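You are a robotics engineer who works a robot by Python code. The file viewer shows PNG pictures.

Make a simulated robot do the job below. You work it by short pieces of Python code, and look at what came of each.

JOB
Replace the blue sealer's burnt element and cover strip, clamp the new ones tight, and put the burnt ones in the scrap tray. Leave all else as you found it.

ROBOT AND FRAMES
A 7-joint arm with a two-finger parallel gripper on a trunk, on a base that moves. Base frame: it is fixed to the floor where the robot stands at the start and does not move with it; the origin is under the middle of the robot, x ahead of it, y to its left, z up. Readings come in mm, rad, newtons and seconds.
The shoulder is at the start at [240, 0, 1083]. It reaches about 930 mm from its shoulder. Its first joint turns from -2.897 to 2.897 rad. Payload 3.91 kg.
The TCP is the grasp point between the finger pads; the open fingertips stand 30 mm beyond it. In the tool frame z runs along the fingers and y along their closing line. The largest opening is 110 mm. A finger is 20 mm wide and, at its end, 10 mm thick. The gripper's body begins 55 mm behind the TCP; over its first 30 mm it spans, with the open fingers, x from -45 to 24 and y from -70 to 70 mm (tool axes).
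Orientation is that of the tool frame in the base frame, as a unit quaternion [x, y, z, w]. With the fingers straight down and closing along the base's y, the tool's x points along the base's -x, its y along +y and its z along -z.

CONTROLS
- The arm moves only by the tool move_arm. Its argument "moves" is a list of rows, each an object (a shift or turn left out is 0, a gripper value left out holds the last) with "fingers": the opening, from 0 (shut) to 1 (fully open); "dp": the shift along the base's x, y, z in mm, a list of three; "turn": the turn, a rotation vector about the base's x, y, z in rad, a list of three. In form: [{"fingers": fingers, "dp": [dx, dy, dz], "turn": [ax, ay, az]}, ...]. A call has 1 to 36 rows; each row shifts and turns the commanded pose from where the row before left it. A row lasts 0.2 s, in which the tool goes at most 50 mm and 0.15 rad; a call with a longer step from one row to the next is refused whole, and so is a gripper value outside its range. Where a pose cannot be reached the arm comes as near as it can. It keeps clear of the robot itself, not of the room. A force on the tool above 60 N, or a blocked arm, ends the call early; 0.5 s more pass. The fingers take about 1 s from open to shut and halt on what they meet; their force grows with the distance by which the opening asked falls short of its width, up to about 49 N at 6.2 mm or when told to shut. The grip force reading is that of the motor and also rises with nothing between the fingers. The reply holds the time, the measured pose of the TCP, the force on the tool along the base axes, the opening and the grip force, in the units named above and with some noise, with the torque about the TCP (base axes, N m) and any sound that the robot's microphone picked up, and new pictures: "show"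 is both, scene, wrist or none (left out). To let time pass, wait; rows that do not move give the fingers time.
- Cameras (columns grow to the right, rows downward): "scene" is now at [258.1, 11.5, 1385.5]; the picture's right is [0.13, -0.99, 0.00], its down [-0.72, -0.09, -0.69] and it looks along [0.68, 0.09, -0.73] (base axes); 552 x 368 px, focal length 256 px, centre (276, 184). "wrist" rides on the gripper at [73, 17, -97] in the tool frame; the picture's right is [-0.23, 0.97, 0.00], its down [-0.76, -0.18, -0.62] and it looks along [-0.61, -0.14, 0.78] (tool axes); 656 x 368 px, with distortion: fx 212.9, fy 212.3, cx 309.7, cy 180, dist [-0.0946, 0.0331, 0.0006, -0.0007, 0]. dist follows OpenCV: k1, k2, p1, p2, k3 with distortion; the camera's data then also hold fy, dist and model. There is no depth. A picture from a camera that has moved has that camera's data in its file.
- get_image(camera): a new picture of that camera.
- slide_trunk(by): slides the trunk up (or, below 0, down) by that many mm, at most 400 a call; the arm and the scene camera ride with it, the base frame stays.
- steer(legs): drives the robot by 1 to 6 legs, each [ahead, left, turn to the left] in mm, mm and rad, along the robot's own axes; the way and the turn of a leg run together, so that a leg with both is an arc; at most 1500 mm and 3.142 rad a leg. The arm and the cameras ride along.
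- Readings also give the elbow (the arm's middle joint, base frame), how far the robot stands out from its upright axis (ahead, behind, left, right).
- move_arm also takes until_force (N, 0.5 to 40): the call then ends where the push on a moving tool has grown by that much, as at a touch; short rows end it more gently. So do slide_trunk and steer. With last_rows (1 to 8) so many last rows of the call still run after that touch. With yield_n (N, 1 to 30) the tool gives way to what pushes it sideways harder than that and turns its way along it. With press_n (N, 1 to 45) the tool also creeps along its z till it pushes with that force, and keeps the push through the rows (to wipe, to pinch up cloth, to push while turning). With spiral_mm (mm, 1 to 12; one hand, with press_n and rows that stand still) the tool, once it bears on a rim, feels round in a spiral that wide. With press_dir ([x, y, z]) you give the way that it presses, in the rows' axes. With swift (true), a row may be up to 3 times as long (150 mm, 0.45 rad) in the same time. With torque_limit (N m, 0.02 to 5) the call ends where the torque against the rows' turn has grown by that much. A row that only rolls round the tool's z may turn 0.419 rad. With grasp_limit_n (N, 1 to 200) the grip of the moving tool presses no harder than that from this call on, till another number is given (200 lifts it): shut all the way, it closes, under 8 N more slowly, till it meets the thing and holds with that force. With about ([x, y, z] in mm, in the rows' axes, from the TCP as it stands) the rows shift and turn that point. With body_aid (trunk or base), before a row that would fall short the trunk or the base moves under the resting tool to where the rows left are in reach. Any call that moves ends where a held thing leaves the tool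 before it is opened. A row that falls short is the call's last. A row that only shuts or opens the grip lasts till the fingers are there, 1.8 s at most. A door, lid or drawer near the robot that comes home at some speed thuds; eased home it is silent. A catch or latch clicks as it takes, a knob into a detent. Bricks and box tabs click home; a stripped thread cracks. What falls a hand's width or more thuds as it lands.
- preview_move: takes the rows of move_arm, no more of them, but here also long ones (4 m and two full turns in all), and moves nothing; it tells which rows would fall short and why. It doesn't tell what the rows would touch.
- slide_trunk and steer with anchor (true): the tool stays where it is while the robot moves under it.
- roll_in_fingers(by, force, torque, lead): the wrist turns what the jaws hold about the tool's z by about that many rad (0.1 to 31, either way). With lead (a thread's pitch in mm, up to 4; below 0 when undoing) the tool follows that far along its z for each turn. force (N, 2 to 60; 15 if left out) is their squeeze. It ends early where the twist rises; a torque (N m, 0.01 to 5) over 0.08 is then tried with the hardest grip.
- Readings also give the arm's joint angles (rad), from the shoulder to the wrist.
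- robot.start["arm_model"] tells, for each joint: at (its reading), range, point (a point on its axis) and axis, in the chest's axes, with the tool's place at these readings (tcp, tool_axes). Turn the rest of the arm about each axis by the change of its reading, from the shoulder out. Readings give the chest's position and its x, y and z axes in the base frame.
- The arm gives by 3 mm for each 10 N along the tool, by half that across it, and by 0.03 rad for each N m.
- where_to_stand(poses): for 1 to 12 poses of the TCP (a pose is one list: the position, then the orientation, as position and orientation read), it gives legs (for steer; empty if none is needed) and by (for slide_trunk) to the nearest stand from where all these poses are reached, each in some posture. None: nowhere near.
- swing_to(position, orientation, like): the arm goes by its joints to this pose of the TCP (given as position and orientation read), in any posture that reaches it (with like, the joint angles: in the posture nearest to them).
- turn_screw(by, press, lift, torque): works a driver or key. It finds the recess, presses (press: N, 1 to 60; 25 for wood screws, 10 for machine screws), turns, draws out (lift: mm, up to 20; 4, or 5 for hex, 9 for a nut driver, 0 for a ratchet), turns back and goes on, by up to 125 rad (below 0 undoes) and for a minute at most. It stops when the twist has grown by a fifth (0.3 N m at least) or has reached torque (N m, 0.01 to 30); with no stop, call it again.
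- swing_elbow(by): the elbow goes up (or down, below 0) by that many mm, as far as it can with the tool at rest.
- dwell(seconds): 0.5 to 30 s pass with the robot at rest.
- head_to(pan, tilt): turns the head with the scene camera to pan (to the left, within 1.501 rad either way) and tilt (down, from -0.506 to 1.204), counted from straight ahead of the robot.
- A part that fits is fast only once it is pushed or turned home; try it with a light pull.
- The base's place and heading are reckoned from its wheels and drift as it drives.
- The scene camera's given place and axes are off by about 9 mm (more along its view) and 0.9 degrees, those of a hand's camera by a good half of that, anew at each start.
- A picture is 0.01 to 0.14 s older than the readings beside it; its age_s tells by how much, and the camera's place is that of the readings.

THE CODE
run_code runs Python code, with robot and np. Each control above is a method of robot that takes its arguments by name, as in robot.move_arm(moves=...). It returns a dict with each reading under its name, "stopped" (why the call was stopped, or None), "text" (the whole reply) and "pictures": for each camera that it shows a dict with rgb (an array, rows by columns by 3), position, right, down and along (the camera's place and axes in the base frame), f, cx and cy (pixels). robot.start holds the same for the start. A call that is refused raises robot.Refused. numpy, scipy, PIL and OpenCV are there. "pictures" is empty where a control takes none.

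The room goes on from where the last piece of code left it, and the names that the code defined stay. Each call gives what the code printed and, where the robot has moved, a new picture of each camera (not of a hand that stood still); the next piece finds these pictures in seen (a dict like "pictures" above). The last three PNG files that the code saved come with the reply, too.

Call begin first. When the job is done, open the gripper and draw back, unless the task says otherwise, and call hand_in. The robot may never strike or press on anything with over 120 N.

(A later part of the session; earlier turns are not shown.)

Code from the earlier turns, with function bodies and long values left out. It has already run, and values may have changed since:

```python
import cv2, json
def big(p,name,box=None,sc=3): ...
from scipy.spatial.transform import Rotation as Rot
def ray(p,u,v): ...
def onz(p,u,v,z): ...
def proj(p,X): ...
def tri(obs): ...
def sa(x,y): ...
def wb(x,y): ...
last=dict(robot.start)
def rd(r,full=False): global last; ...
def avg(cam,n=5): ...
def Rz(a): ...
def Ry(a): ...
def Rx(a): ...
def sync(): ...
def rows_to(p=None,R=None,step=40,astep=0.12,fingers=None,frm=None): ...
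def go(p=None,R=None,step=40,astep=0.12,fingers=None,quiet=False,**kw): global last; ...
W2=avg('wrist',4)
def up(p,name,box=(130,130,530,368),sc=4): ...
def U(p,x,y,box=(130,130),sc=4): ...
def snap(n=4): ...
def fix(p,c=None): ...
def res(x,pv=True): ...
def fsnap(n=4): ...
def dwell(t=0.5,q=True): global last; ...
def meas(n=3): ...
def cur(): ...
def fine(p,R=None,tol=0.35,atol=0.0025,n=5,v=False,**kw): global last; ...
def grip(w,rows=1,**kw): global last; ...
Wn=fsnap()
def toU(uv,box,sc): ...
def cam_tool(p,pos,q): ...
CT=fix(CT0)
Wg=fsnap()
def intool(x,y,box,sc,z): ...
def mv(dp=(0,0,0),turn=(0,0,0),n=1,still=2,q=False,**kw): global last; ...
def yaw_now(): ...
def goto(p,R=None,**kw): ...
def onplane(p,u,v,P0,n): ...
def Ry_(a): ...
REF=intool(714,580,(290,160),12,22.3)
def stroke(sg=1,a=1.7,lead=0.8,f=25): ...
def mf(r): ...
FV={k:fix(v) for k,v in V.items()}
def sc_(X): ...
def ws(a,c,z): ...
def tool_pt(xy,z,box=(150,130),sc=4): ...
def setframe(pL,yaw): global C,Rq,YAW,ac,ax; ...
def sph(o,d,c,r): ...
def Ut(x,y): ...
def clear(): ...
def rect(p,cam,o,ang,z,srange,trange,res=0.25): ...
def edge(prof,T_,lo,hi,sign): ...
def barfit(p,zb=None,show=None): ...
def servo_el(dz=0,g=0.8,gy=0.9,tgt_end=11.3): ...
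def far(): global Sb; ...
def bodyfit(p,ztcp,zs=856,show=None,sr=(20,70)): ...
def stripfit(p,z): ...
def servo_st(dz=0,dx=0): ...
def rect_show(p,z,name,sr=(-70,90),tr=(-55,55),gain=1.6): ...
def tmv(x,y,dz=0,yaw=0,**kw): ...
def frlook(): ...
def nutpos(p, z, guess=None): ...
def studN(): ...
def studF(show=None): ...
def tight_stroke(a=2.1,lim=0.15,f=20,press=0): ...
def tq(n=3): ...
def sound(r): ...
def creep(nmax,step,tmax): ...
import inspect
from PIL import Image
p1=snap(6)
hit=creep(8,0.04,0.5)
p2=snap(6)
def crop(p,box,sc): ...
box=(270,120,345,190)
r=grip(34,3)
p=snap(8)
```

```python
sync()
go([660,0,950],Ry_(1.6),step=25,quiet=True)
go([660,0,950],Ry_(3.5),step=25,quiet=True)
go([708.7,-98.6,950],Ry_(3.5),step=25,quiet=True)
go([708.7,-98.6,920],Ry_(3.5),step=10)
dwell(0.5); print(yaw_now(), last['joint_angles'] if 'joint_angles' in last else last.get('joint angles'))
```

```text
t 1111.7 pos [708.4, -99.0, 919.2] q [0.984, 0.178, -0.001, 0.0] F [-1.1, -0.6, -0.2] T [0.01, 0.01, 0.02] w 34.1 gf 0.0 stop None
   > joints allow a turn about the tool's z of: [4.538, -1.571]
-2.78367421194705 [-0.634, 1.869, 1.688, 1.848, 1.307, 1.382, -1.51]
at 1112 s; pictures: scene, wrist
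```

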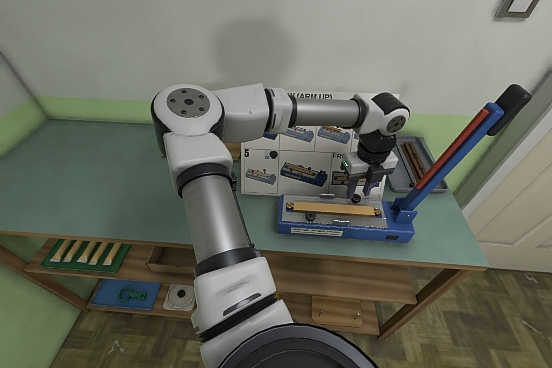

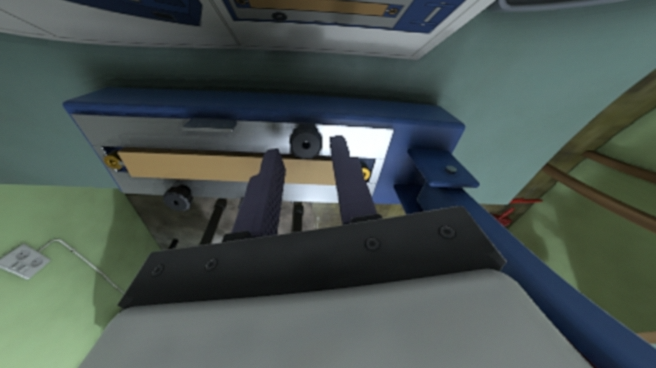

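```python
go([708.7,-98.6,904.5],Ry_(3.5),step=5,until_force=5)
dwell(0.5); p=snap(6); e=nutpos(p,22.3)-REF[:2]; print(last['position'],e)
if np.abs(e).max()>0.6:
    tmv(*np.clip(e*0.8,-1.5,1.5)); p=snap(6); print(last['position'],nutpos(p,22.3)-REF[:2])
r=grip(0,3,grasp_limit_n=15); rd(r)
r=grip(0,3,grasp_limit_n=200); rd(r)
print(creep(12,0.015,0.36)); rd(last)
```

```text
t 1113.4 pos [708.3, -98.4, 904.3] q [0.984, 0.178, -0.001, 0.0] F [0.3, -0.5, -0.6] T [-0.01, 0.01, -0.02] w 34.1 gf 0.0 stop None
   > joints allow a turn about the tool's z of: [4.538, -1.571]
[708.3, -98.5, 904.7] [1.6 0.4]
[709.4, -97.6, 903.8] [0.8 0. ]
t 1116.8 pos [709.4, -97.7, 903.8] q [0.984, 0.178, -0.001, 0.0] F [0.3, 0.3, -0.1] T [-0.01, 0.0, 0.01] w 24.8 gf 12.1 stop None
   > mean force: [-0.01, -0.08, 0.21]
   > joints allow a turn about the tool's z of: [4.538, -1.571]
t 1117.7 pos [709.4, -97.7, 903.8] q [0.984, 0.178, -0.001, 0.0] F [0.3, -0.3, 0.1] T [0.03, -0.01, 0.0] w 24.4 gf 45.8 stop None
   > mean force: [-0.03, -0.17, 0.22]
   > joints allow a turn about the tool's z of: [4.538, -1.571]
0.00 T 0.453 24.4 [-0.43 -0.13 -0.27] []
True
t 1119.2 pos [709.4, -97.7, 903.8] q [0.984, 0.177, -0.002, 0.0] F [0.1, -0.1, -0.3] T [-0.01, 0.04, 0.47] w 24.4 gf 46.1 stop None
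   > mean force: [-0.43, -0.13, -0.27]
at 1119 s; pictures: scene, wrist
```

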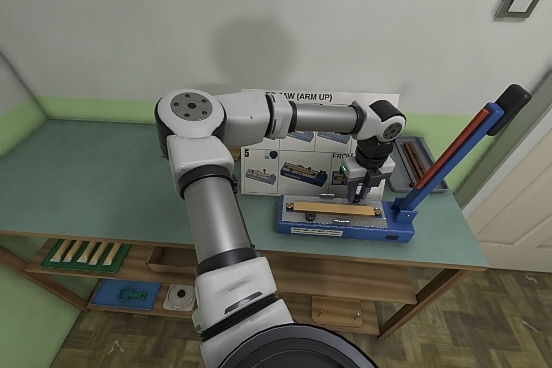

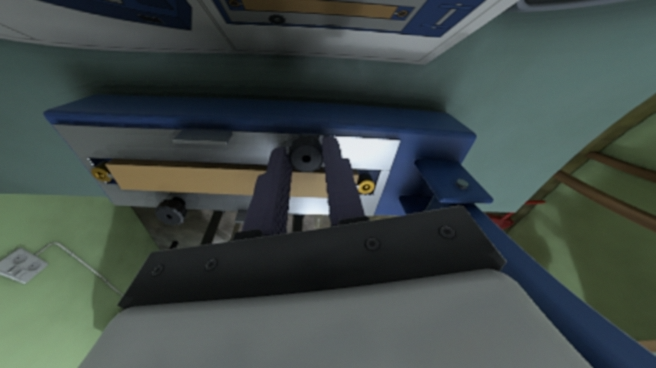

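```python
def creep2(nmax,step,tmax):
    y0=yaw_now()
    for i in range(nmax):
        r=mv(turn=[0,0,-step],n=1,still=2,q=True); T=tq(2)
        print('%.3f'%((y0-yaw_now()+1)%(2*np.pi)-1),'T %.3f'%T,last['grip_width'],last['position'],mf(last),sound(r))
        if T*np.sign(step)>tmax: return True
    return False
print(creep2(12,-0.012,0.55))
```

```text
-0.002 T 0.050 24.4 [709.4, -97.7, 903.8] [ 0.17  0.13 -0.16] []
-0.010 T -0.060 24.4 [709.4, -97.7, 903.8] [0.1  0.19 0.57] []
-0.020 T -0.080 24.4 [709.4, -97.7, 903.8] [-0.19 -0.14  0.01] []
-0.035 T -0.075 24.4 [709.4, -97.7, 903.8] [-0.16 -0.28 -0.07] []
-0.045 T -0.045 24.3 [709.4, -97.7, 903.8] [ 0.16 -0.44 -0.17] []
-0.059 T -0.085 24.3 [709.4, -97.7, 903.8] [ 0.35  0.4  -0.19] []
-0.069 T -0.030 24.3 [709.4, -97.7, 903.8] [0.11 0.12 0.08] []
-0.084 T -0.080 24.3 [709.4, -97.7, 903.8] [ 0.3  -0.44  0.19] []
-0.096 T -0.065 24.3 [709.3, -97.7, 903.8] [ 0.14  0.44 -0.25] []
-0.102 T -0.060 24.3 [709.3, -97.7, 903.8] [-0.46  0.26 -0.23] []
-0.118 T -0.035 24.2 [709.3, -97.7, 903.8] [ 0.12 -0.35  0.39] []
-0.129 T -0.020 24.2 [709.3, -97.7, 903.8] [ 0.19  0.12 -0.2 ] []
False
at 1134 s; pictures: scene, wrist
```

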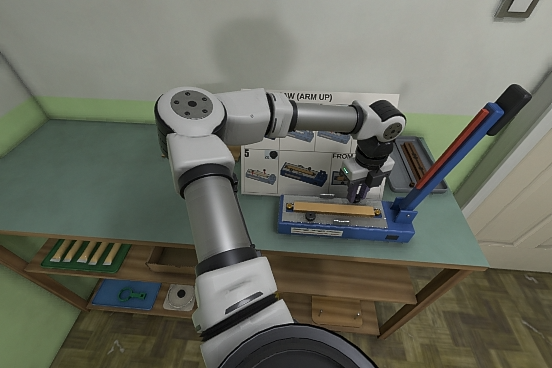

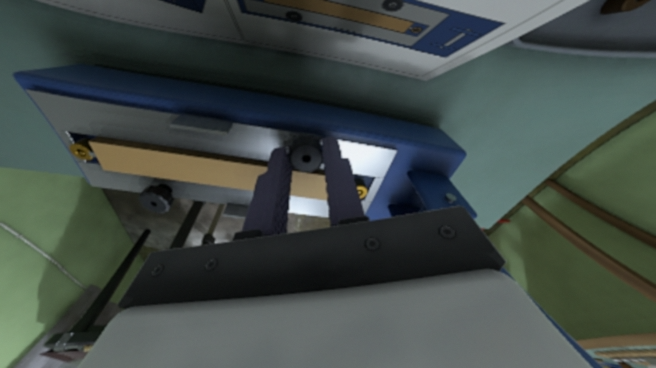

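```python
print(creep2(24,0.01,0.33)); rd(last)
```

```text
0.010 T 0.090 24.2 [709.3, -97.7, 903.8] [ 0.1  -0.11 -0.22] []
0.016 T 0.075 24.2 [709.3, -97.7, 903.8] [ 0.05 -0.02 -0.2 ] []
0.020 T 0.080 24.2 [709.3, -97.7, 903.8] [-0.02  0.23 -0.22] []
0.033 T 0.120 24.2 [709.3, -97.7, 903.8] [-2.48  0.11 -0.28] []
0.043 T 0.140 24.2 [709.3, -97.6, 903.8] [ 0.29 -0.08  0.42] []
0.049 T 0.080 24.2 [709.3, -97.6, 903.8] [-0.26 -0.18 -0.06] []
0.066 T 0.075 24.2 [709.4, -97.6, 903.8] [-2.85 -0.03  0.23] []
0.074 T 0.105 24.0 [709.3, -97.7, 903.8] [-3.16  0.99  0.12] []
0.076 T 0.225 24.0 [709.3, -97.6, 903.8] [-3.49  0.31  0.16] []
0.080 T 0.405 24.3 [709.4, -97.7, 903.9] [-3.22  0.36  0.04] []
True
t 1145.6 pos [709.4, -97.7, 903.9] q [0.98, 0.201, -0.004, 0.001] F [-3.0, 0.0, 0.5] T [-0.19, 0.02, 0.4] w 24.3 gf 45.1 stop None
   > mean force: [-3.22, 0.36, 0.04]
at 1146 s; pictures: scene, wrist
```

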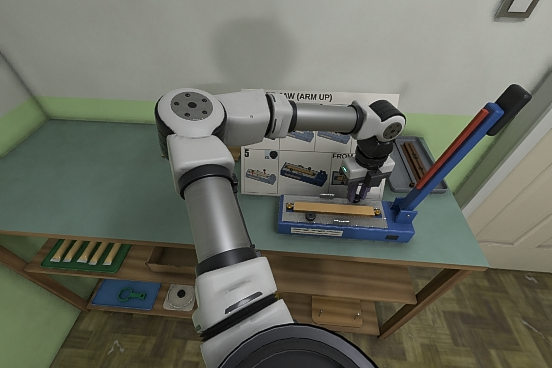

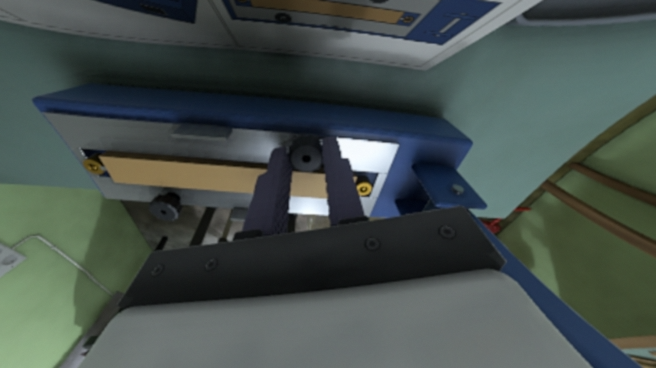

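```python
print(creep2(14,0.006,0.62)); rd(last); print(yaw_now()%(2*np.pi))
```

```text
0.006 T 0.505 24.3 [709.3, -97.6, 903.9] [-1.21 -0.35  0.1 ] []
0.016 T 0.590 24.3 [709.4, -97.6, 903.9] [-0.36  0.09  0.23] []
0.016 T 0.500 24.3 [709.4, -97.5, 903.9] [-0.3   0.2  -0.21] []
0.026 T 0.520 24.4 [709.4, -97.7, 903.8] [-0.47  0.1   0.11] []
0.030 T 0.515 24.4 [709.4, -97.7, 903.8] [-0.21  0.16  0.03] []
0.038 T 0.565 24.4 [709.5, -97.6, 903.8] [ 0.11 -0.35  0.32] []
0.038 T 0.510 24.4 [709.5, -97.7, 903.8] [ 0.19 -0.25  0.32] []
0.049 T 0.510 24.2 [709.6, -97.6, 903.8] [-0.19 -0.44  0.01] []
0.049 T 0.495 24.2 [709.6, -97.6, 903.8] [ 0.08 -0.01  0.01] []
0.061 T 0.495 24.2 [709.7, -97.7, 903.8] [-0.05 -0.35  0.27] []
0.061 T 0.535 24.2 [709.7, -97.6, 903.8] [-0.67 -0.62  0.06] []
0.075 T 0.500 24.3 [709.8, -97.6, 903.8] [ 0.09 -0.01 -0.18] []
0.075 T 0.490 24.3 [709.8, -97.6, 903.8] [-0.03  0.26 -0.08] []
0.087 T 0.520 24.3 [709.9, -97.6, 903.8] [ 0.1  -0.45  0.12] []
False
t 1162.4 pos [709.9, -97.6, 903.8] q [0.987, 0.158, -0.001, -0.001] F [-0.6, -0.1, 0.2] T [-0.11, -0.03, 0.51] w 24.3 gf 47.2 stop None
   > mean force: [0.1, -0.45, 0.12]
3.459063138702257
at 1162 s; pictures: scene, wrist
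```

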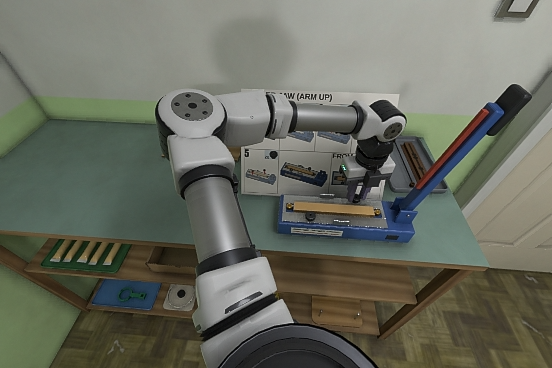

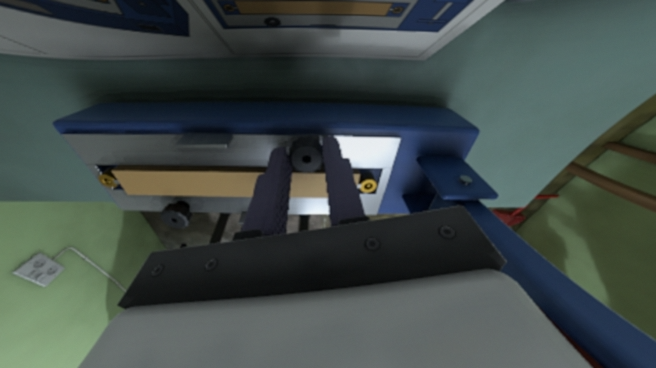

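```python
def crop(p,box,sc,top=130):
    a=p['rgb'][box[1]:box[3],box[0]:box[2]].astype(np.float32)
    a=255*(np.clip(a/top,0,1))**0.7
    return cv2.resize(a,None,fx=sc,fy=sc,interpolation=cv2.INTER_CUBIC).clip(0,255).astype(np.uint8)
box=(280,128,332,182)
ims=[crop(snap(8),box,8)]
for k in range(3):
    h=creep2(6,0.017,0.7)
    ims.append(crop(snap(8),box,8))
    if h: break
Image.fromarray(np.hstack(ims)).save('a.png'); print(yaw_now()%(2*np.pi))
```

```text
0.012 T 0.435 24.4 [710.2, -97.2, 905.0] [-0.78 -0.81 -2.61] []
0.031 T 0.485 24.4 [710.4, -97.2, 905.0] [-0.58 -0.05 -3.33] []
0.049 T 0.410 24.6 [710.5, -97.2, 905.1] [-1.39 -0.11 -2.71] []
0.063 T 0.375 24.6 [710.6, -97.2, 905.1] [-1.   -0.08 -3.16] []
0.087 T 0.400 24.6 [710.3, -97.2, 905.2] [ 2.07  0.21 -2.76] []
0.103 T 0.350 24.6 [710.0, -97.2, 905.2] [ 2.61  0.48 -0.15] []
0.018 T 0.335 24.6 [710.0, -97.3, 905.2] [ 2.9   0.57 -2.54] []
0.034 T 0.325 24.7 [709.9, -97.3, 905.2] [-1.01  0.53 -0.25] []
0.052 T 0.320 24.6 [710.0, -97.3, 905.2] [-0.41  0.05 -0.05] []
0.070 T 0.315 24.6 [710.2, -97.3, 905.2] [-0.02 -0.16 -0.24] []
0.088 T 0.250 24.6 [710.3, -97.3, 905.2] [-0.49  0.21 -2.66] []
0.102 T 0.260 24.6 [710.3, -97.3, 905.3] [-0.84  0.   -2.96] []
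0.018 T 0.220 24.4 [710.5, -97.4, 905.3] [-0.25  0.15  0.14] []
0.036 T 0.205 24.4 [710.2, -97.4, 905.3] [2.56 0.17 0.14] []
0.056 T 0.165 24.5 [709.9, -97.4, 905.3] [2.45 0.63 0.02] []
0.070 T 0.175 24.5 [709.8, -97.4, 905.3] [-0.74  0.3  -0.03] []
0.094 T 0.170 24.4 [710.0, -97.4, 905.3] [-0.58  0.03 -0.05] []
0.106 T 0.090 24.4 [710.1, -97.5, 905.3] [-0.61 -0.1  -0.31] []
3.1475886177101695
at 1185 s; pictures: scene, wrist, a.png
```

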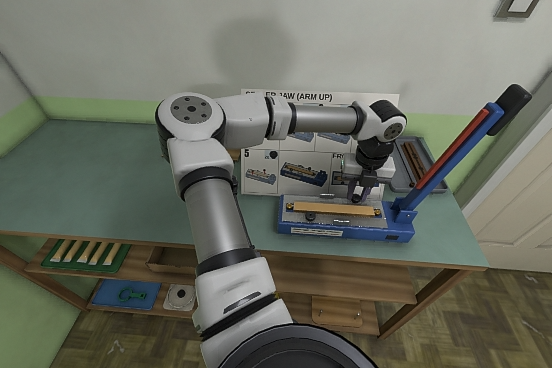

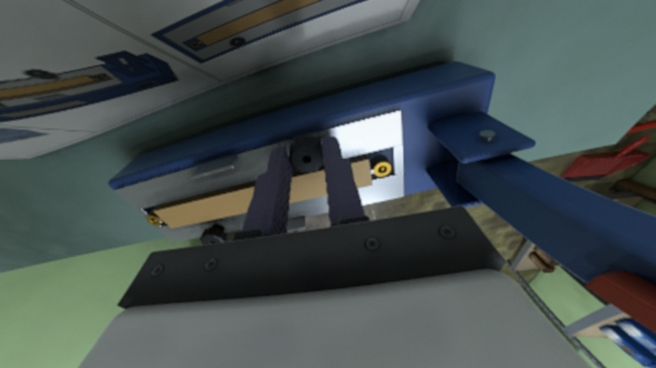

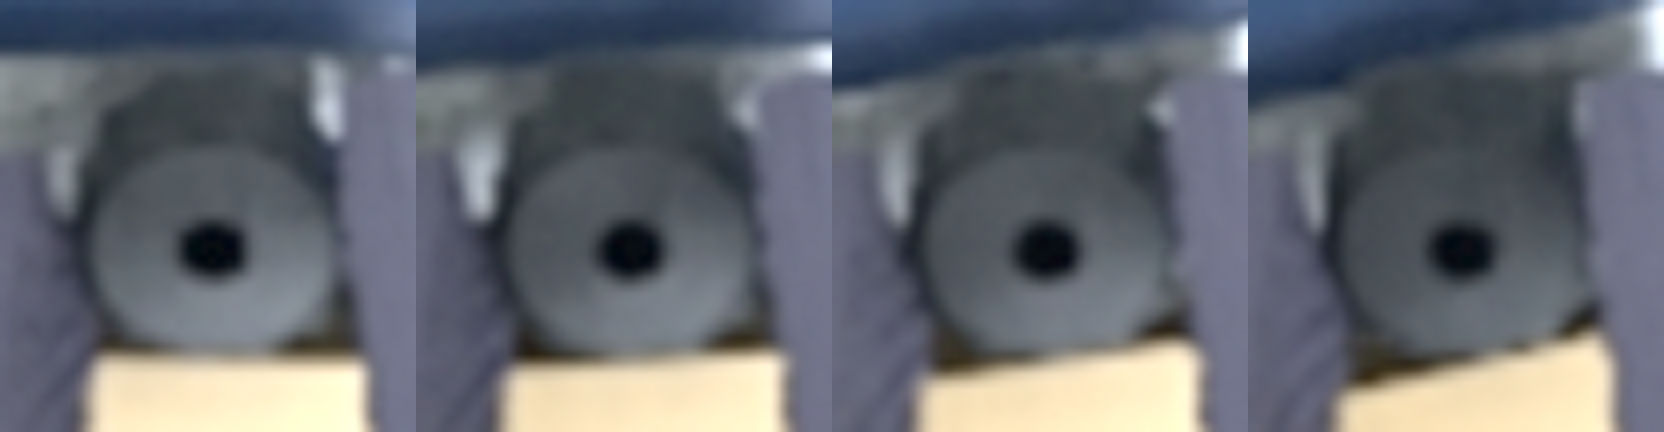

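```python
print(creep2(25,0.014,0.42)); rd(last); print(yaw_now()%(2*np.pi))
```

```text
0.016 T 0.060 24.2 [710.1, -97.5, 905.3] [-0.79  0.05 -0.24] []
0.030 T 0.090 24.1 [710.2, -97.5, 905.3] [ 0.13  0.23 -0.07] []
0.044 T 0.110 24.2 [710.3, -97.5, 905.3] [-0.23 -0.23 -0.25] []
0.058 T 0.040 23.8 [710.1, -97.5, 905.4] [ 2.55  0.18 -0.25] []
0.078 T 0.005 23.7 [710.0, -97.5, 905.4] [-0.57  0.26  0.  ] []
0.084 T 0.015 23.9 [710.1, -97.5, 905.4] [-0.55 -0.13 -0.13] []
0.104 T -0.050 23.8 [710.2, -97.5, 905.4] [ 0.31  0.13 -0.06] []
0.118 T -0.025 23.5 [710.2, -97.5, 905.4] [-0.44 -0.21 -0.22] []
0.128 T -0.060 23.4 [710.3, -97.6, 905.4] [-0.29 -0.16  0.17] []
0.148 T -0.045 23.3 [710.4, -97.6, 905.5] [ 0.19 -0.35  0.14] []
0.156 T -0.030 23.1 [710.3, -97.6, 905.5] [ 2.78  0.08 -0.47] []
0.170 T 0.055 23.0 [710.2, -97.6, 905.5] [-0.29  0.08 -0.06] []
0.182 T 0.080 23.0 [710.1, -97.6, 905.5] [2.79 0.33 0.14] []
0.196 T 0.075 23.0 [710.3, -97.6, 905.5] [-0.36  0.35  0.01] []
0.208 T 0.205 23.0 [710.3, -97.7, 905.5] [-0.55 -0.44 -0.19] []
0.216 T 0.300 23.0 [710.4, -97.7, 905.5] [ 0.02 -0.41 -0.17] []
0.232 T 0.395 23.0 [710.2, -97.6, 905.5] [ 2.43  0.92 -0.32] []
0.241 T 0.435 23.0 [710.2, -97.6, 905.5] [ 0.43 -2.14  0.03] []
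True
t 1206.2 pos [710.2, -97.6, 905.5] q [0.993, -0.117, -0.002, 0.0] F [1.1, -2.5, 0.0] T [-0.06, -0.03, 0.4] w 23.0 gf 40.7 stop None
   > mean force: [0.43, -2.14, 0.03]
2.907023664845091
at 1206 s; pictures: scene, wrist
```

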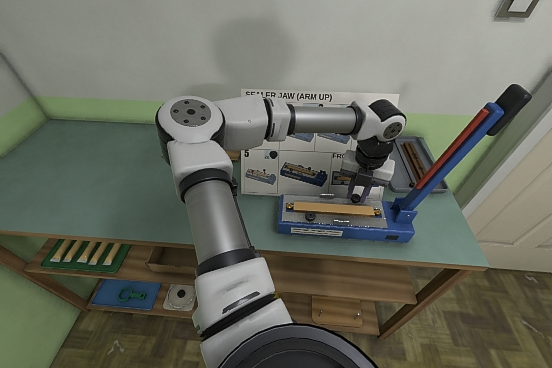

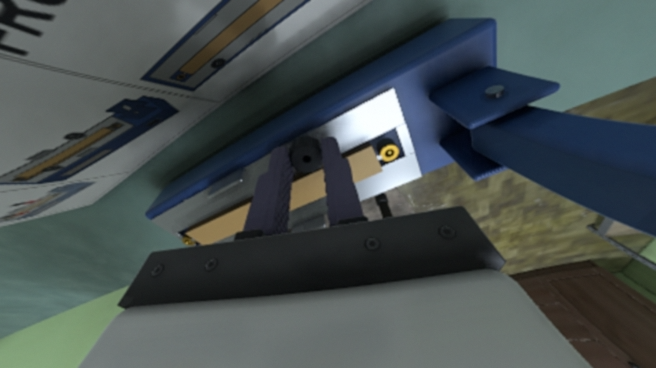

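```python
creep2(2,0.008,0.5)
r=grip(36,3); sync()
mv([0,0,40],n=3,still=1,q=True)
go([633.5,17,945],Ry_(2.9),step=30,quiet=True)
go([633.5,17,945],Ry_(3.75),step=30,quiet=True)
go([633.5,17,920],Ry_(3.75),step=10,quiet=True)
go([633.5,17,906],Ry_(3.75),step=5,until_force=5)
dwell(0.5); p=snap(8); e=nutpos(p,22.3)-REF[:2]; print(last['position'],e)
Image.fromarray(crop(p,(255,110,360,200),8)).save('a.png')
```

```text
0.006 T 0.485 23.1 [710.3, -97.0, 904.9] [-0.52 -0.62 -0.06] []
0.020 T 0.505 23.1 [710.4, -97.1, 904.9] [-0.8  -0.21 -0.07] []
t 1217.2 pos [632.7, 16.6, 905.7] q [0.954, 0.299, -0.002, 0.0] F [0.6, -0.5, -0.6] T [0.04, 0.0, -0.02] w 35.9 gf 0.0 stop None
   > joints allow a turn about the tool's z of: [4.712, -1.396]
[632.7, 16.7, 905.9] [2.2 0.2]
at 1218 s; pictures: scene, wrist, a.png
```

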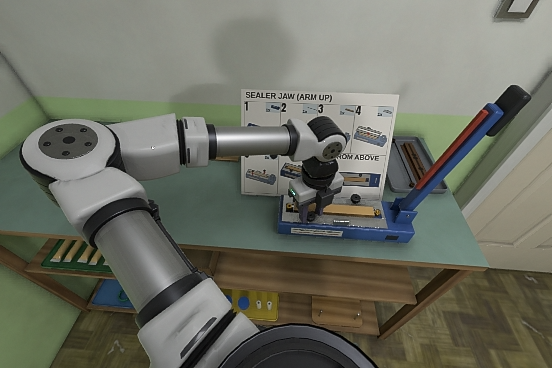

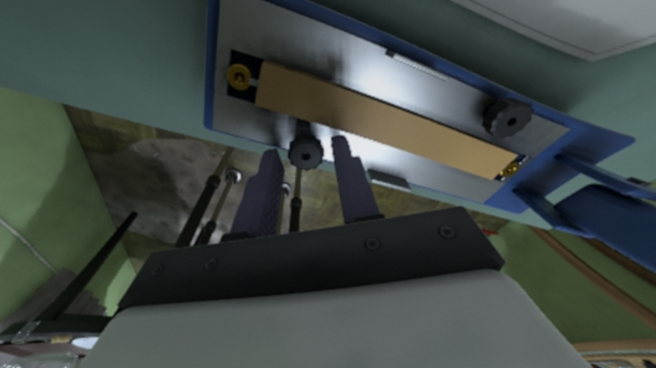

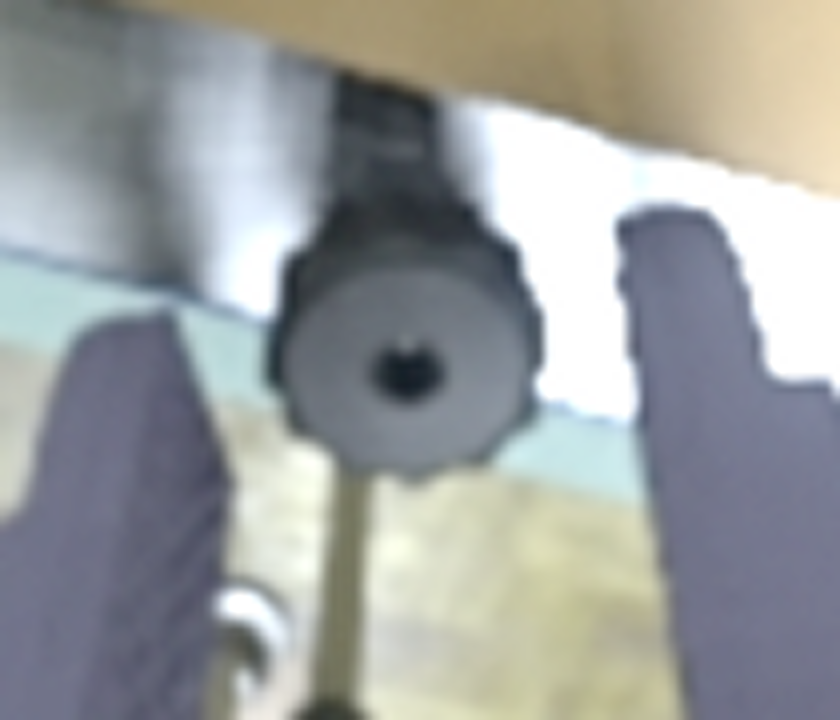

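```python
tmv(0.8,0.2,0)
p=snap(6); print(last['position'],nutpos(p,23.8)-REF[:2])
r=grip(0,3,grasp_limit_n=8); rd(r)
r=grip(0,3,grasp_limit_n=200); rd(r)
print(creep2(14,0.02,0.5)); print(yaw_now()%(2*np.pi))
```

```text
[634.7, 17.3, 905.2] [ 0.4 -0.8]
t 1221.4 pos [634.4, 17.7, 905.3] q [0.954, 0.3, -0.002, -0.001] F [-0.6, 0.4, 0.9] T [0.03, 0.03, 0.07] w 25.0 gf 5.3 stop stopped in row 3: the held thing left the tool; the commanded pose is now the measured one
   > mean force: [-0.19, 0.14, 0.09]
   > joints allow a turn about the tool's z of: [4.712, -1.396]
   > stopped in row 3: the held thing left the tool; the commanded pose is now the measured one
t 1222.3 pos [634.4, 17.7, 905.3] q [0.954, 0.3, -0.002, -0.001] F [-0.6, 0.2, -0.5] T [0.0, 0.01, -0.04] w 24.2 gf 45.0 stop None
   > mean force: [-0.17, 0.5, 0.13]
   > joints allow a turn about the tool's z of: [4.712, -1.396]
0.011 T 0.245 24.2 [634.4, 17.7, 905.3] [-0.23 -0.14  0.21] []
0.032 T 0.315 24.2 [634.4, 17.7, 905.3] [-0.4  -0.31  0.06] []
0.052 T 0.290 24.3 [634.4, 17.8, 905.3] [-0.04  0.21 -0.37] []
0.071 T 0.300 24.3 [634.5, 17.8, 905.3] [ 0.2  -0.57 -0.31] []
0.094 T 0.300 24.3 [634.5, 17.8, 905.3] [ 0.04 -0.24  0.34] []
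0.110 T 0.325 24.3 [634.6, 17.8, 905.3] [ 0.21 -0.04  0.18] []
0.133 T 0.280 24.3 [634.6, 17.8, 905.3] [ 0.22 -0.32 -0.22] []
0.153 T 0.295 24.3 [634.6, 17.8, 905.3] [-0.17  0.13  0.29] []
0.172 T 0.305 24.3 [634.7, 17.8, 905.3] [ 0.09  0.07 -0.19] []
0.197 T 0.290 24.5 [634.7, 17.8, 905.2] [ 0.26 -0.08 -0.08] []
0.215 T 0.315 24.5 [634.7, 17.8, 905.2] [-0.03  0.1   0.2 ] []
0.235 T 0.275 24.5 [634.8, 17.8, 905.2] [ 0.17 -0.17  0.04] []
0.253 T 0.310 24.5 [634.8, 17.8, 905.2] [ 0.   -0.05 -0.25] []
0.274 T 0.260 24.5 [634.9, 17.8, 905.2] [0.18 0.19 0.15] []
False
3.477158111662174
at 1239 s; pictures: scene, wrist
```

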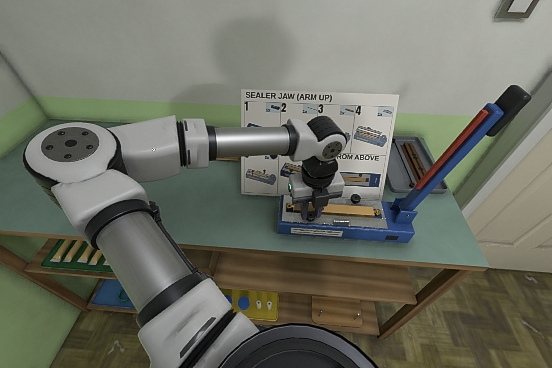

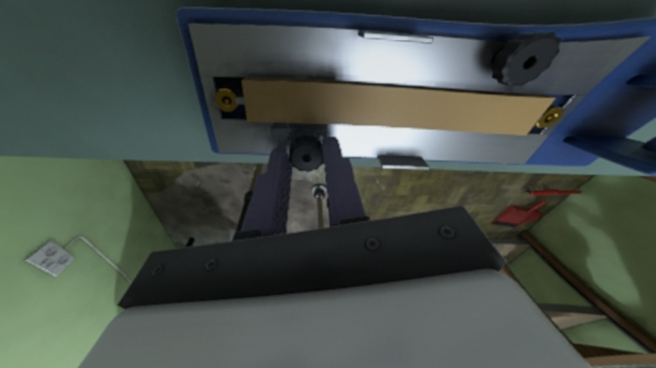

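```python
pa=snap(10)
print(creep2(10,-0.02,0.5)); print(yaw_now()%(2*np.pi))
pb=snap(10)
box=(280,128,332,182)
Image.fromarray(np.hstack([crop(pa,box,10),crop(pb,box,10),crop(pa,(490,28,564,92),540/64.)])).save('a.png')
```

```text
-0.008 T -0.115 24.5 [634.8, 17.8, 905.2] [0.16 0.23 0.4 ] []
-0.033 T -0.140 24.5 [634.8, 17.8, 905.2] [-0.06  0.58 -0.15] []
-0.047 T -0.095 24.4 [634.8, 17.8, 905.2] [-0.08  0.08  0.01] []
-0.071 T -0.045 24.4 [633.0, 17.1, 904.9] [-0.28  0.26 -0.07] []
-0.090 T -0.115 24.3 [633.0, 17.1, 904.9] [ 0.14 -0.13  0.03] []
-0.108 T -0.040 24.3 [632.9, 17.1, 904.9] [-0.18 -0.1   0.45] []
-0.129 T -0.040 24.2 [632.9, 17.2, 904.9] [0.36 0.   0.06] []
-0.151 T -0.055 23.9 [632.9, 17.2, 904.9] [-0.15  0.12  0.38] []
-0.172 T 0.020 24.0 [633.0, 17.2, 904.9] [-0.08 -0.2   0.36] []
-0.193 T 0.035 23.9 [633.0, 17.2, 904.9] [-0.12  0.21 -0.08] []
False
3.6698805228792932
at 1251 s; pictures: scene, wrist, a.png
```

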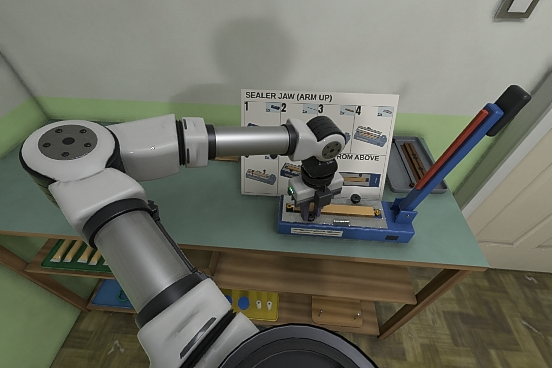

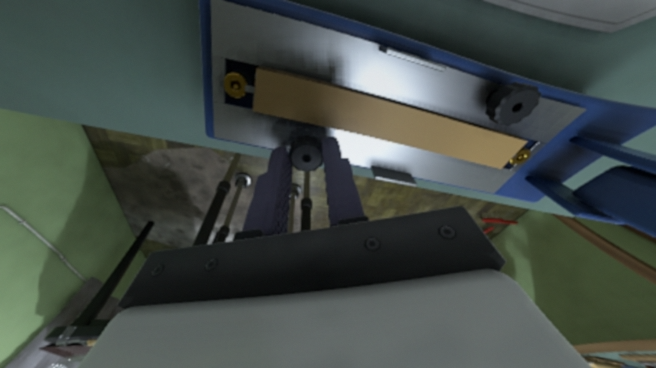

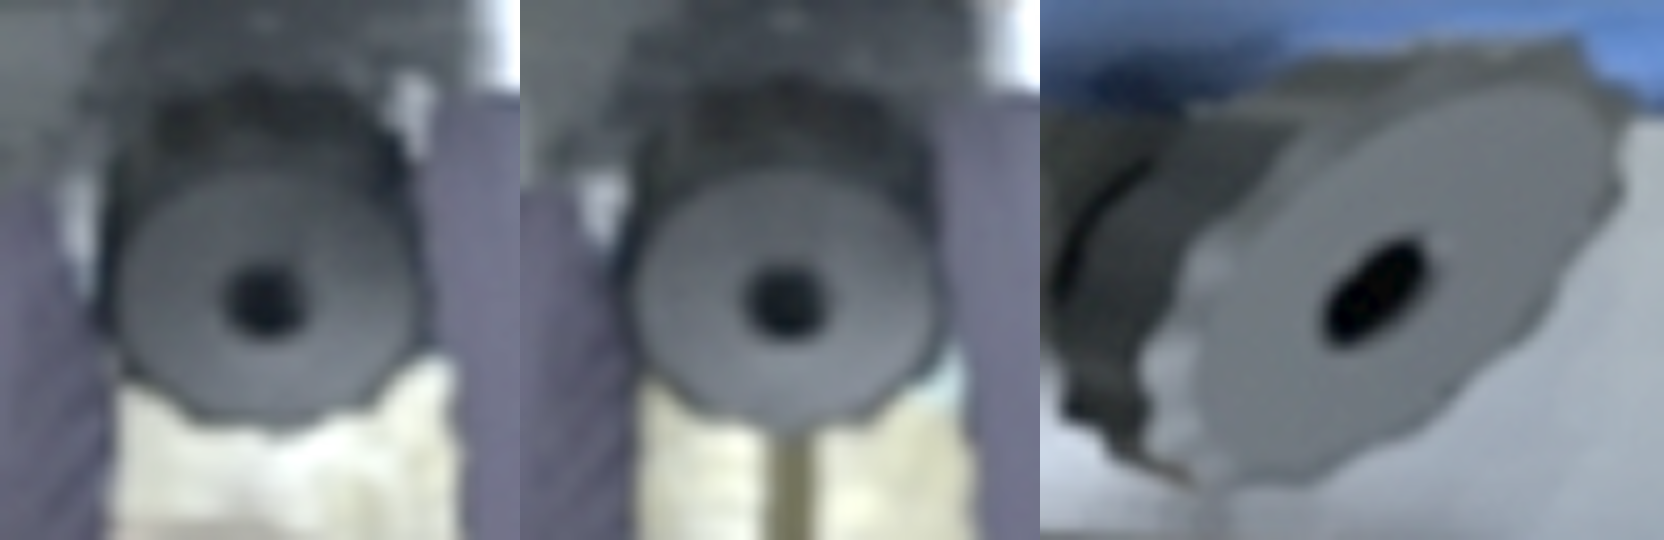

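```python
def ispic(v): return isinstance(v,dict) and 'rgb' in v and 'position' in v
found=[]
for k,v in list(globals().items()):
    if ispic(v): found.append((k,v))
    elif isinstance(v,(list,tuple)) and len(v) and any(ispic(x) for x in v):
        found+= [('%s[%d]'%(k,i),x) for i,x in enumerate(v) if ispic(x)]
    elif isinstance(v,dict) and k!='seen':
        found+= [('%s[%r]'%(k,i),x) for i,x in v.items() if ispic(x)]
for k,v in found: print(k,v['rgb'].shape,np.round(v['position']),np.round(v['along'],2))
import os,glob
print(os.getcwd(),[(f,int(os.path.getmtime(f))%100000) for f in sorted(glob.glob('*.png'),key=os.path.getmtime)])
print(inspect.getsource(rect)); print(CT)
```

```text
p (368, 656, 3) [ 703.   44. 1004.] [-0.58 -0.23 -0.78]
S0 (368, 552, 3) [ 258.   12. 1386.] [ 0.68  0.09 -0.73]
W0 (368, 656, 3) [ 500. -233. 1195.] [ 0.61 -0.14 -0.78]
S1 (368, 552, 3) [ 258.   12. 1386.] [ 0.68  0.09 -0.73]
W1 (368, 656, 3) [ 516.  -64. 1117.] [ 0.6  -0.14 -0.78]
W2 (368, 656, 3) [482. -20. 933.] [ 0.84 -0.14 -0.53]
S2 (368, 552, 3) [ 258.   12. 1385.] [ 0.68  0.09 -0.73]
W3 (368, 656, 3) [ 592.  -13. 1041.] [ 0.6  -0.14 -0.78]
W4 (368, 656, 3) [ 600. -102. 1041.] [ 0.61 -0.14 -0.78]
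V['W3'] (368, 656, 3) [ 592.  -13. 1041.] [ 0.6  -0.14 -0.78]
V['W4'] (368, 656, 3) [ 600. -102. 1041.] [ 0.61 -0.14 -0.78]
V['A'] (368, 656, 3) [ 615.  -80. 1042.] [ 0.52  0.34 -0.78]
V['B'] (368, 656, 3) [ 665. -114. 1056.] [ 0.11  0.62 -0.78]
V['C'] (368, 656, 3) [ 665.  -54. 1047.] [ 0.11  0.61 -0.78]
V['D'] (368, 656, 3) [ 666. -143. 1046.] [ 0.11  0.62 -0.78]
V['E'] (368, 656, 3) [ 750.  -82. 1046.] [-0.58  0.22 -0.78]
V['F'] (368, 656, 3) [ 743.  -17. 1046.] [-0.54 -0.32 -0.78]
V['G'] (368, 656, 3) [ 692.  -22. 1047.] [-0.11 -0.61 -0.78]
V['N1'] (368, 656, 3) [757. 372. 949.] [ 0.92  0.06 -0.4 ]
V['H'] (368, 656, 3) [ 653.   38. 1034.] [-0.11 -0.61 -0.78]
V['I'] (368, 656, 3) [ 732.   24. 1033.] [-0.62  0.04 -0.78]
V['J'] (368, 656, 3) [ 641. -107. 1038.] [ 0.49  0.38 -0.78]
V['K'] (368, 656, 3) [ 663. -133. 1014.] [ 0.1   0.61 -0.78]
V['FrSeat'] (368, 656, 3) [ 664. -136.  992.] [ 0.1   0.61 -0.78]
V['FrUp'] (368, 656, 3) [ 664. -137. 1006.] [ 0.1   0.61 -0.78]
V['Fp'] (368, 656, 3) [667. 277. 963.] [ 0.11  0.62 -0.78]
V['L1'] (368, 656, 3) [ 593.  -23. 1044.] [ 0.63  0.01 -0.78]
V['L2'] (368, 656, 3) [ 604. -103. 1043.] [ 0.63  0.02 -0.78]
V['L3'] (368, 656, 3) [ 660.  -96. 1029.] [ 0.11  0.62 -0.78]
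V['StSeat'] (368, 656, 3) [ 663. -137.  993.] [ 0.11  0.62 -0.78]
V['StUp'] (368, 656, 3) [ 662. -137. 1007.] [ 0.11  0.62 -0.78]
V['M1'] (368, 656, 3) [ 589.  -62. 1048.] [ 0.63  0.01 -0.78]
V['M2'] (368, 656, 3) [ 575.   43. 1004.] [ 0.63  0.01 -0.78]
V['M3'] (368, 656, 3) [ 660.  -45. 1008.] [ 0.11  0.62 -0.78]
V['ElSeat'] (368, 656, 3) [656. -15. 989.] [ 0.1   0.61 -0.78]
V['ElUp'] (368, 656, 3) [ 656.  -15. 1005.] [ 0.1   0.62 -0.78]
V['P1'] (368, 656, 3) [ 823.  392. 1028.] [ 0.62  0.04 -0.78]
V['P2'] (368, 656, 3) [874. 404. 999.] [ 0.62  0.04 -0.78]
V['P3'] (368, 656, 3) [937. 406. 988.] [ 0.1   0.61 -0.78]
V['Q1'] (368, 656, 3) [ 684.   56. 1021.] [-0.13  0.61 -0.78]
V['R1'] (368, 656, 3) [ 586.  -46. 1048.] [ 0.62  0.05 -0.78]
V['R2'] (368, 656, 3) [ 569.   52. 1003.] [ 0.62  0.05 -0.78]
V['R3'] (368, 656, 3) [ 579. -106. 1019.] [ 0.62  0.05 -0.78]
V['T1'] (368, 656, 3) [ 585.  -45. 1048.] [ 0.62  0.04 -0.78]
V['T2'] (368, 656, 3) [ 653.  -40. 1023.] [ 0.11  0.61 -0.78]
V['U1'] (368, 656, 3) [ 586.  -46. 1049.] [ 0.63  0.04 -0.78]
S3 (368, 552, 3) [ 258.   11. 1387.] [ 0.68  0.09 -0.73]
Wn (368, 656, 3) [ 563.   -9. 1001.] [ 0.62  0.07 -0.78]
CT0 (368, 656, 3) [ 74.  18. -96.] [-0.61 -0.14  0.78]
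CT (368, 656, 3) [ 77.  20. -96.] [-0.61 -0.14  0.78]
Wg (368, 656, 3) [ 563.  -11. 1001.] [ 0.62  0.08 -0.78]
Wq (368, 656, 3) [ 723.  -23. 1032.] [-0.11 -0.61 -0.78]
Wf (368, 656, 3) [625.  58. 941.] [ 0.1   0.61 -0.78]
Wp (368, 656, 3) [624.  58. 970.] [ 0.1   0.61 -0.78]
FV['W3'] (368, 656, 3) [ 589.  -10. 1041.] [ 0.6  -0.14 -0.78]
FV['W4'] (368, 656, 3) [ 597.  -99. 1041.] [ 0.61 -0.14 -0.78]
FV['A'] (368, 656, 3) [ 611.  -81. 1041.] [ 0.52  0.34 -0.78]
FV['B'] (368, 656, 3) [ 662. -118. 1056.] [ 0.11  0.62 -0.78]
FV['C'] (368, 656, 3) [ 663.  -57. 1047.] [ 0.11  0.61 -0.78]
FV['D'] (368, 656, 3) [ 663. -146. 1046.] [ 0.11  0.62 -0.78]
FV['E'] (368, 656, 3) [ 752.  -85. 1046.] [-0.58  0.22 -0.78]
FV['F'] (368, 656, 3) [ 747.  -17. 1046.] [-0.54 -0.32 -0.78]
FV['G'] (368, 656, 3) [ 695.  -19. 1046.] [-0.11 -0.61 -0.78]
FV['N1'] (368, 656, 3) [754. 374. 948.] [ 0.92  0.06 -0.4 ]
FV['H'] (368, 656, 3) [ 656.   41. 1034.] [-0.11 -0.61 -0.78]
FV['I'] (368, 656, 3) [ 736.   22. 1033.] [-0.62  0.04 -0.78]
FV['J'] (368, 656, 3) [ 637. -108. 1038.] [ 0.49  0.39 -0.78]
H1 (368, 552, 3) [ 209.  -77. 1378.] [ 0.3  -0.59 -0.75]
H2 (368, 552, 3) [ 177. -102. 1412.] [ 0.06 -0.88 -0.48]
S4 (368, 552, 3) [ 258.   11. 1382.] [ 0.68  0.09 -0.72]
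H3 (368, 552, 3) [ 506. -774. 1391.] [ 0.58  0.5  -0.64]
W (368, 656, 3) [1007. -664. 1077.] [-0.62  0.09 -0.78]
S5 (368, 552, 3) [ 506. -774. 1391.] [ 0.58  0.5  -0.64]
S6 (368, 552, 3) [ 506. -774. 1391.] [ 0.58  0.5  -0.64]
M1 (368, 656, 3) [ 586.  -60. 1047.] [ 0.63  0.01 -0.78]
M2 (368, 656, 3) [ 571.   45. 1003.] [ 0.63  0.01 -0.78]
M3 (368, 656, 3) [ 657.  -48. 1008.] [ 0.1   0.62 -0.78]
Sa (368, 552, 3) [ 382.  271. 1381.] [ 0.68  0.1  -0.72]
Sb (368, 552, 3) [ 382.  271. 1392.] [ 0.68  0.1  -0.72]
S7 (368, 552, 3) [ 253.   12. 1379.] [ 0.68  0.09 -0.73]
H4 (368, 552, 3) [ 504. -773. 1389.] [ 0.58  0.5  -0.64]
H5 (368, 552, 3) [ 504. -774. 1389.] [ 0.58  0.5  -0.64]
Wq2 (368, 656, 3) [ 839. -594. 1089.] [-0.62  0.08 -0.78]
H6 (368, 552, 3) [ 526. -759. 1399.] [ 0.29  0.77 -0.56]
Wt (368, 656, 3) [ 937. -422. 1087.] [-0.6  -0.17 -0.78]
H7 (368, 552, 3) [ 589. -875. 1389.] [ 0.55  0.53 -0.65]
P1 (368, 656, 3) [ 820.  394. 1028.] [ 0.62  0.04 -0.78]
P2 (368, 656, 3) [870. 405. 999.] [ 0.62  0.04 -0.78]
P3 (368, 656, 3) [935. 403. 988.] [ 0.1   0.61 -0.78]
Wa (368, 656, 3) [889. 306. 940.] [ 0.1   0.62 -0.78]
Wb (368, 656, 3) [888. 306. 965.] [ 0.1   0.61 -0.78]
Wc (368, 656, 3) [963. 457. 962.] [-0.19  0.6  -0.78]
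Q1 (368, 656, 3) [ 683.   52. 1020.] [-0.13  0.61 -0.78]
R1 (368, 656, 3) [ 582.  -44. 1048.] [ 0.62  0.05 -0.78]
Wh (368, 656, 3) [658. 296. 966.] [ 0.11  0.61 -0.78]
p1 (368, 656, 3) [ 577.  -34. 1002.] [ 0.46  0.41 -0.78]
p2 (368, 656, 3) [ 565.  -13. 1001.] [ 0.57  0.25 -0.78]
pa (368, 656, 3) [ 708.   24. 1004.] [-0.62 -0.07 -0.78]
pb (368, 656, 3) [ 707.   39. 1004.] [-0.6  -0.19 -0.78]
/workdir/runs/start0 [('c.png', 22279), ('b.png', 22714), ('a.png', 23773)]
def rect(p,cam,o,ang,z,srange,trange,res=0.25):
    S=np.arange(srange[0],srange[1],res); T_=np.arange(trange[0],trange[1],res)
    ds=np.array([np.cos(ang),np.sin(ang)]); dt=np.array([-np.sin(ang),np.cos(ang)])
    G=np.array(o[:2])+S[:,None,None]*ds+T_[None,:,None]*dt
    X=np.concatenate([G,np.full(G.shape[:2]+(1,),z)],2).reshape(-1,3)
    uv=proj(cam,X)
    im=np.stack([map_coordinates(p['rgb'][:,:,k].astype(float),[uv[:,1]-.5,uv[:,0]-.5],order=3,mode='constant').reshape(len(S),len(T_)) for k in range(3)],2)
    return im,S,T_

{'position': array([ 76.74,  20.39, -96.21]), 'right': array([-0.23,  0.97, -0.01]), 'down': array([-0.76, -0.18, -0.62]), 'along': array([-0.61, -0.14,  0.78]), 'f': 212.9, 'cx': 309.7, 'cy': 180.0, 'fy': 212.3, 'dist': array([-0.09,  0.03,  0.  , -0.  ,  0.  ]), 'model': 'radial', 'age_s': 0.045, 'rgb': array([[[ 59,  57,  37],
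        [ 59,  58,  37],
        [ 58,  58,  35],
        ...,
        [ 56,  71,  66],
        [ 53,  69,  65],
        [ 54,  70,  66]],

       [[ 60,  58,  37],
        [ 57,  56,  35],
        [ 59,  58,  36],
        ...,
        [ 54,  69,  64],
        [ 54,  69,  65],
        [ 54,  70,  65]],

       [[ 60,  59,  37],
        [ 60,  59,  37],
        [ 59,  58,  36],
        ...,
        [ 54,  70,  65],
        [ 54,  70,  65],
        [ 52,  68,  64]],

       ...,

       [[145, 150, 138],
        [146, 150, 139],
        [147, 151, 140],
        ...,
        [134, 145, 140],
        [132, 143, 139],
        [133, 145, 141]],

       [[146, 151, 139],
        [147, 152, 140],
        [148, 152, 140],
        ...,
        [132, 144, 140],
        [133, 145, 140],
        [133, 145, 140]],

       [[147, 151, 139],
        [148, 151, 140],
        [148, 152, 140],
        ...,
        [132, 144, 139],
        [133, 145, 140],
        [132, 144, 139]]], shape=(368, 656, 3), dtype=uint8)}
at 1251 s; pictures: none, as the robot has not moved
```

```python
nN=np.array([634,17.,881]); nF=np.array([709.5,-98,881.])
def nutcrop(p,X,half=20,out=260,top=130):
    uv=proj(p,np.array([X]))[0]; d=np.dot(X-p['position'],p['along']); h=half*213/d
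    M=np.array([[2*h/out,0,uv[0]-h],[0,2*h/out,uv[1]-h]])
    a=cv2.warpAffine(p['rgb'].astype(np.float32),M,(out,out),flags=cv2.INTER_CUBIC|cv2.WARP_INVERSE_MAP)
    return (255*np.clip(a/top,0,1)**0.7).astype(np.uint8)
names_=['W3','A','B','C','E','F']
r1=np.hstack([nutcrop(FV[k],nN) for k in names_]); r2=np.hstack([nutcrop(FV[k],nF) for k in names_])
r3=np.hstack([nutcrop(Wn,nN),nutcrop(Wg,nN),nutcrop(W2,nN),nutcrop(W2,nF),nutcrop(p1,nN),nutcrop(p,nN)])
Image.fromarray(np.vstack([r1,r2,r3])).save('a.png')
```

```text
at 1251 s; pictures: a.png
```

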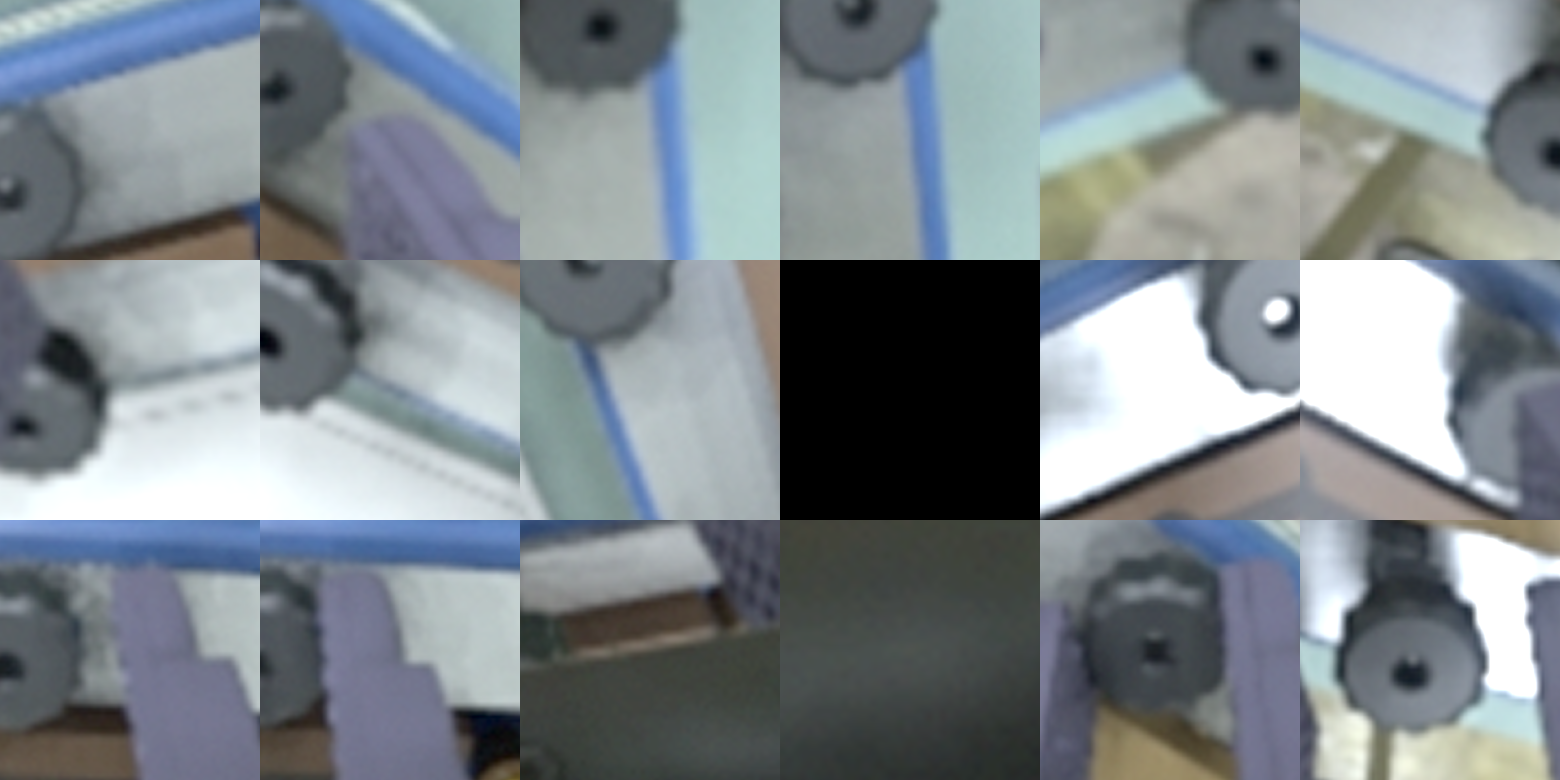

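```python
oN=np.array([632.5,-3.5,881.]); oF=np.array([708,-118.5,881.])
names_=['W3','W4','A','B','C','D','E','F','G']
r1=np.hstack([nutcrop(FV[k],oN,16,200) for k in names_]); r2=np.hstack([nutcrop(FV[k],oF,16,200) for k in names_])
Image.fromarray(np.vstack([r1,r2])).save('a.png')
for k in names_:
    c=FV[k]['position']; print(k,np.round(c-oN),np.round(c-oF))
```

```text
W3 [-44.  -7. 160.] [-119.  108.  160.]
W4 [-36. -96. 160.] [-111.   19.  160.]
A [-21. -77. 160.] [-97.  38. 160.]
B [  30. -114.  175.] [-46.   1. 175.]
C [ 30. -54. 166.] [-45.  61. 166.]
D [  31. -142.  165.] [-45. -27. 165.]
E [120. -82. 165.] [ 44.  33. 165.]
F [114. -13. 165.] [ 39. 102. 165.]
G [ 62. -16. 165.] [-13.  99. 165.]
at 1251 s; pictures: a.png
```

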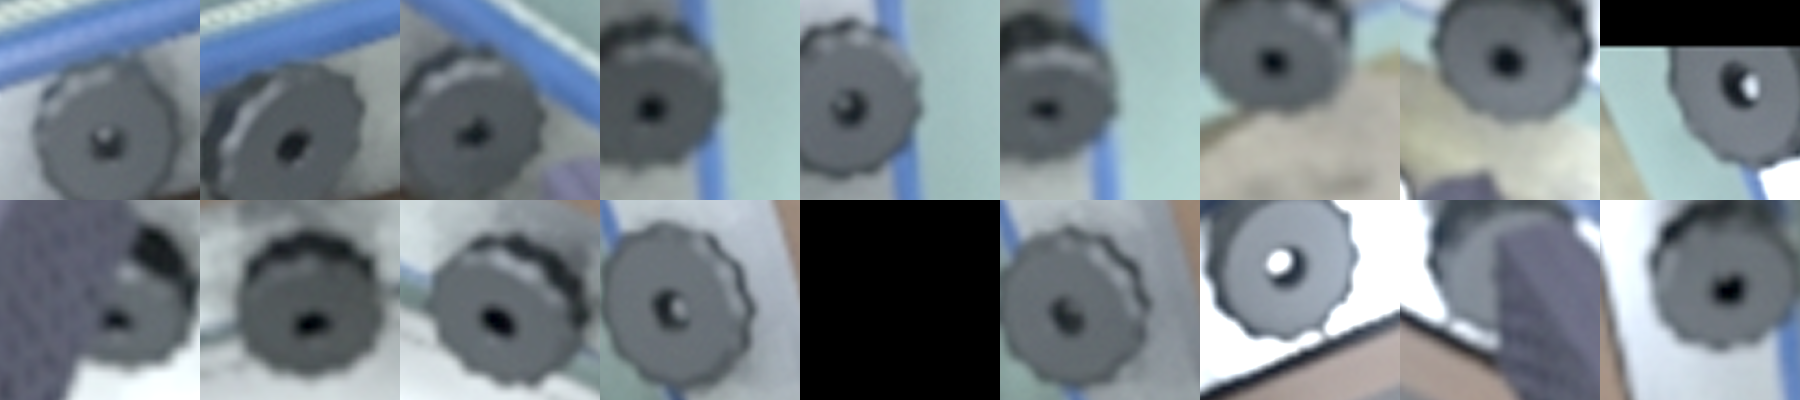

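```python
r=grip(36,3); sync()
mv([0,0,44],n=3,still=1,q=True)
def tool_for(pic):
    M=np.stack([pic['right'],pic['down'],pic['along']],1); Mt=np.stack([CT['right'],CT['down'],CT['along']],1)
    Rm=Rot.from_matrix(M@np.linalg.inv(Mt)); return np.array(pic['position'])-Rm.apply(CT['position']),Rm
off=np.array([1.5,20.5,0])
NV={}
for k in ['G','F','E']:
    pt_,Rm=tool_for(FV[k]); x=Rm.apply([1,0,0]); yw=np.arctan2(-x[1],-x[0])
    print(k,np.round(pt_),round(yw%(2*np.pi),2),np.round(Rm.apply([0,0,1]),3), FV[k].get('cmd',[None])[0])
```

```text
G [678. -97. 950.] 4.76 [-0.  0. -1.] [680. -95. 950.]
F [677. -55. 950.] 3.91 [ 0. -0. -1.] [680. -55. 950.]
E [679. -55. 950.] 3.01 [-0.   -0.01 -1.  ] [680. -55. 950.]
at 1254 s; pictures: scene, wrist
```

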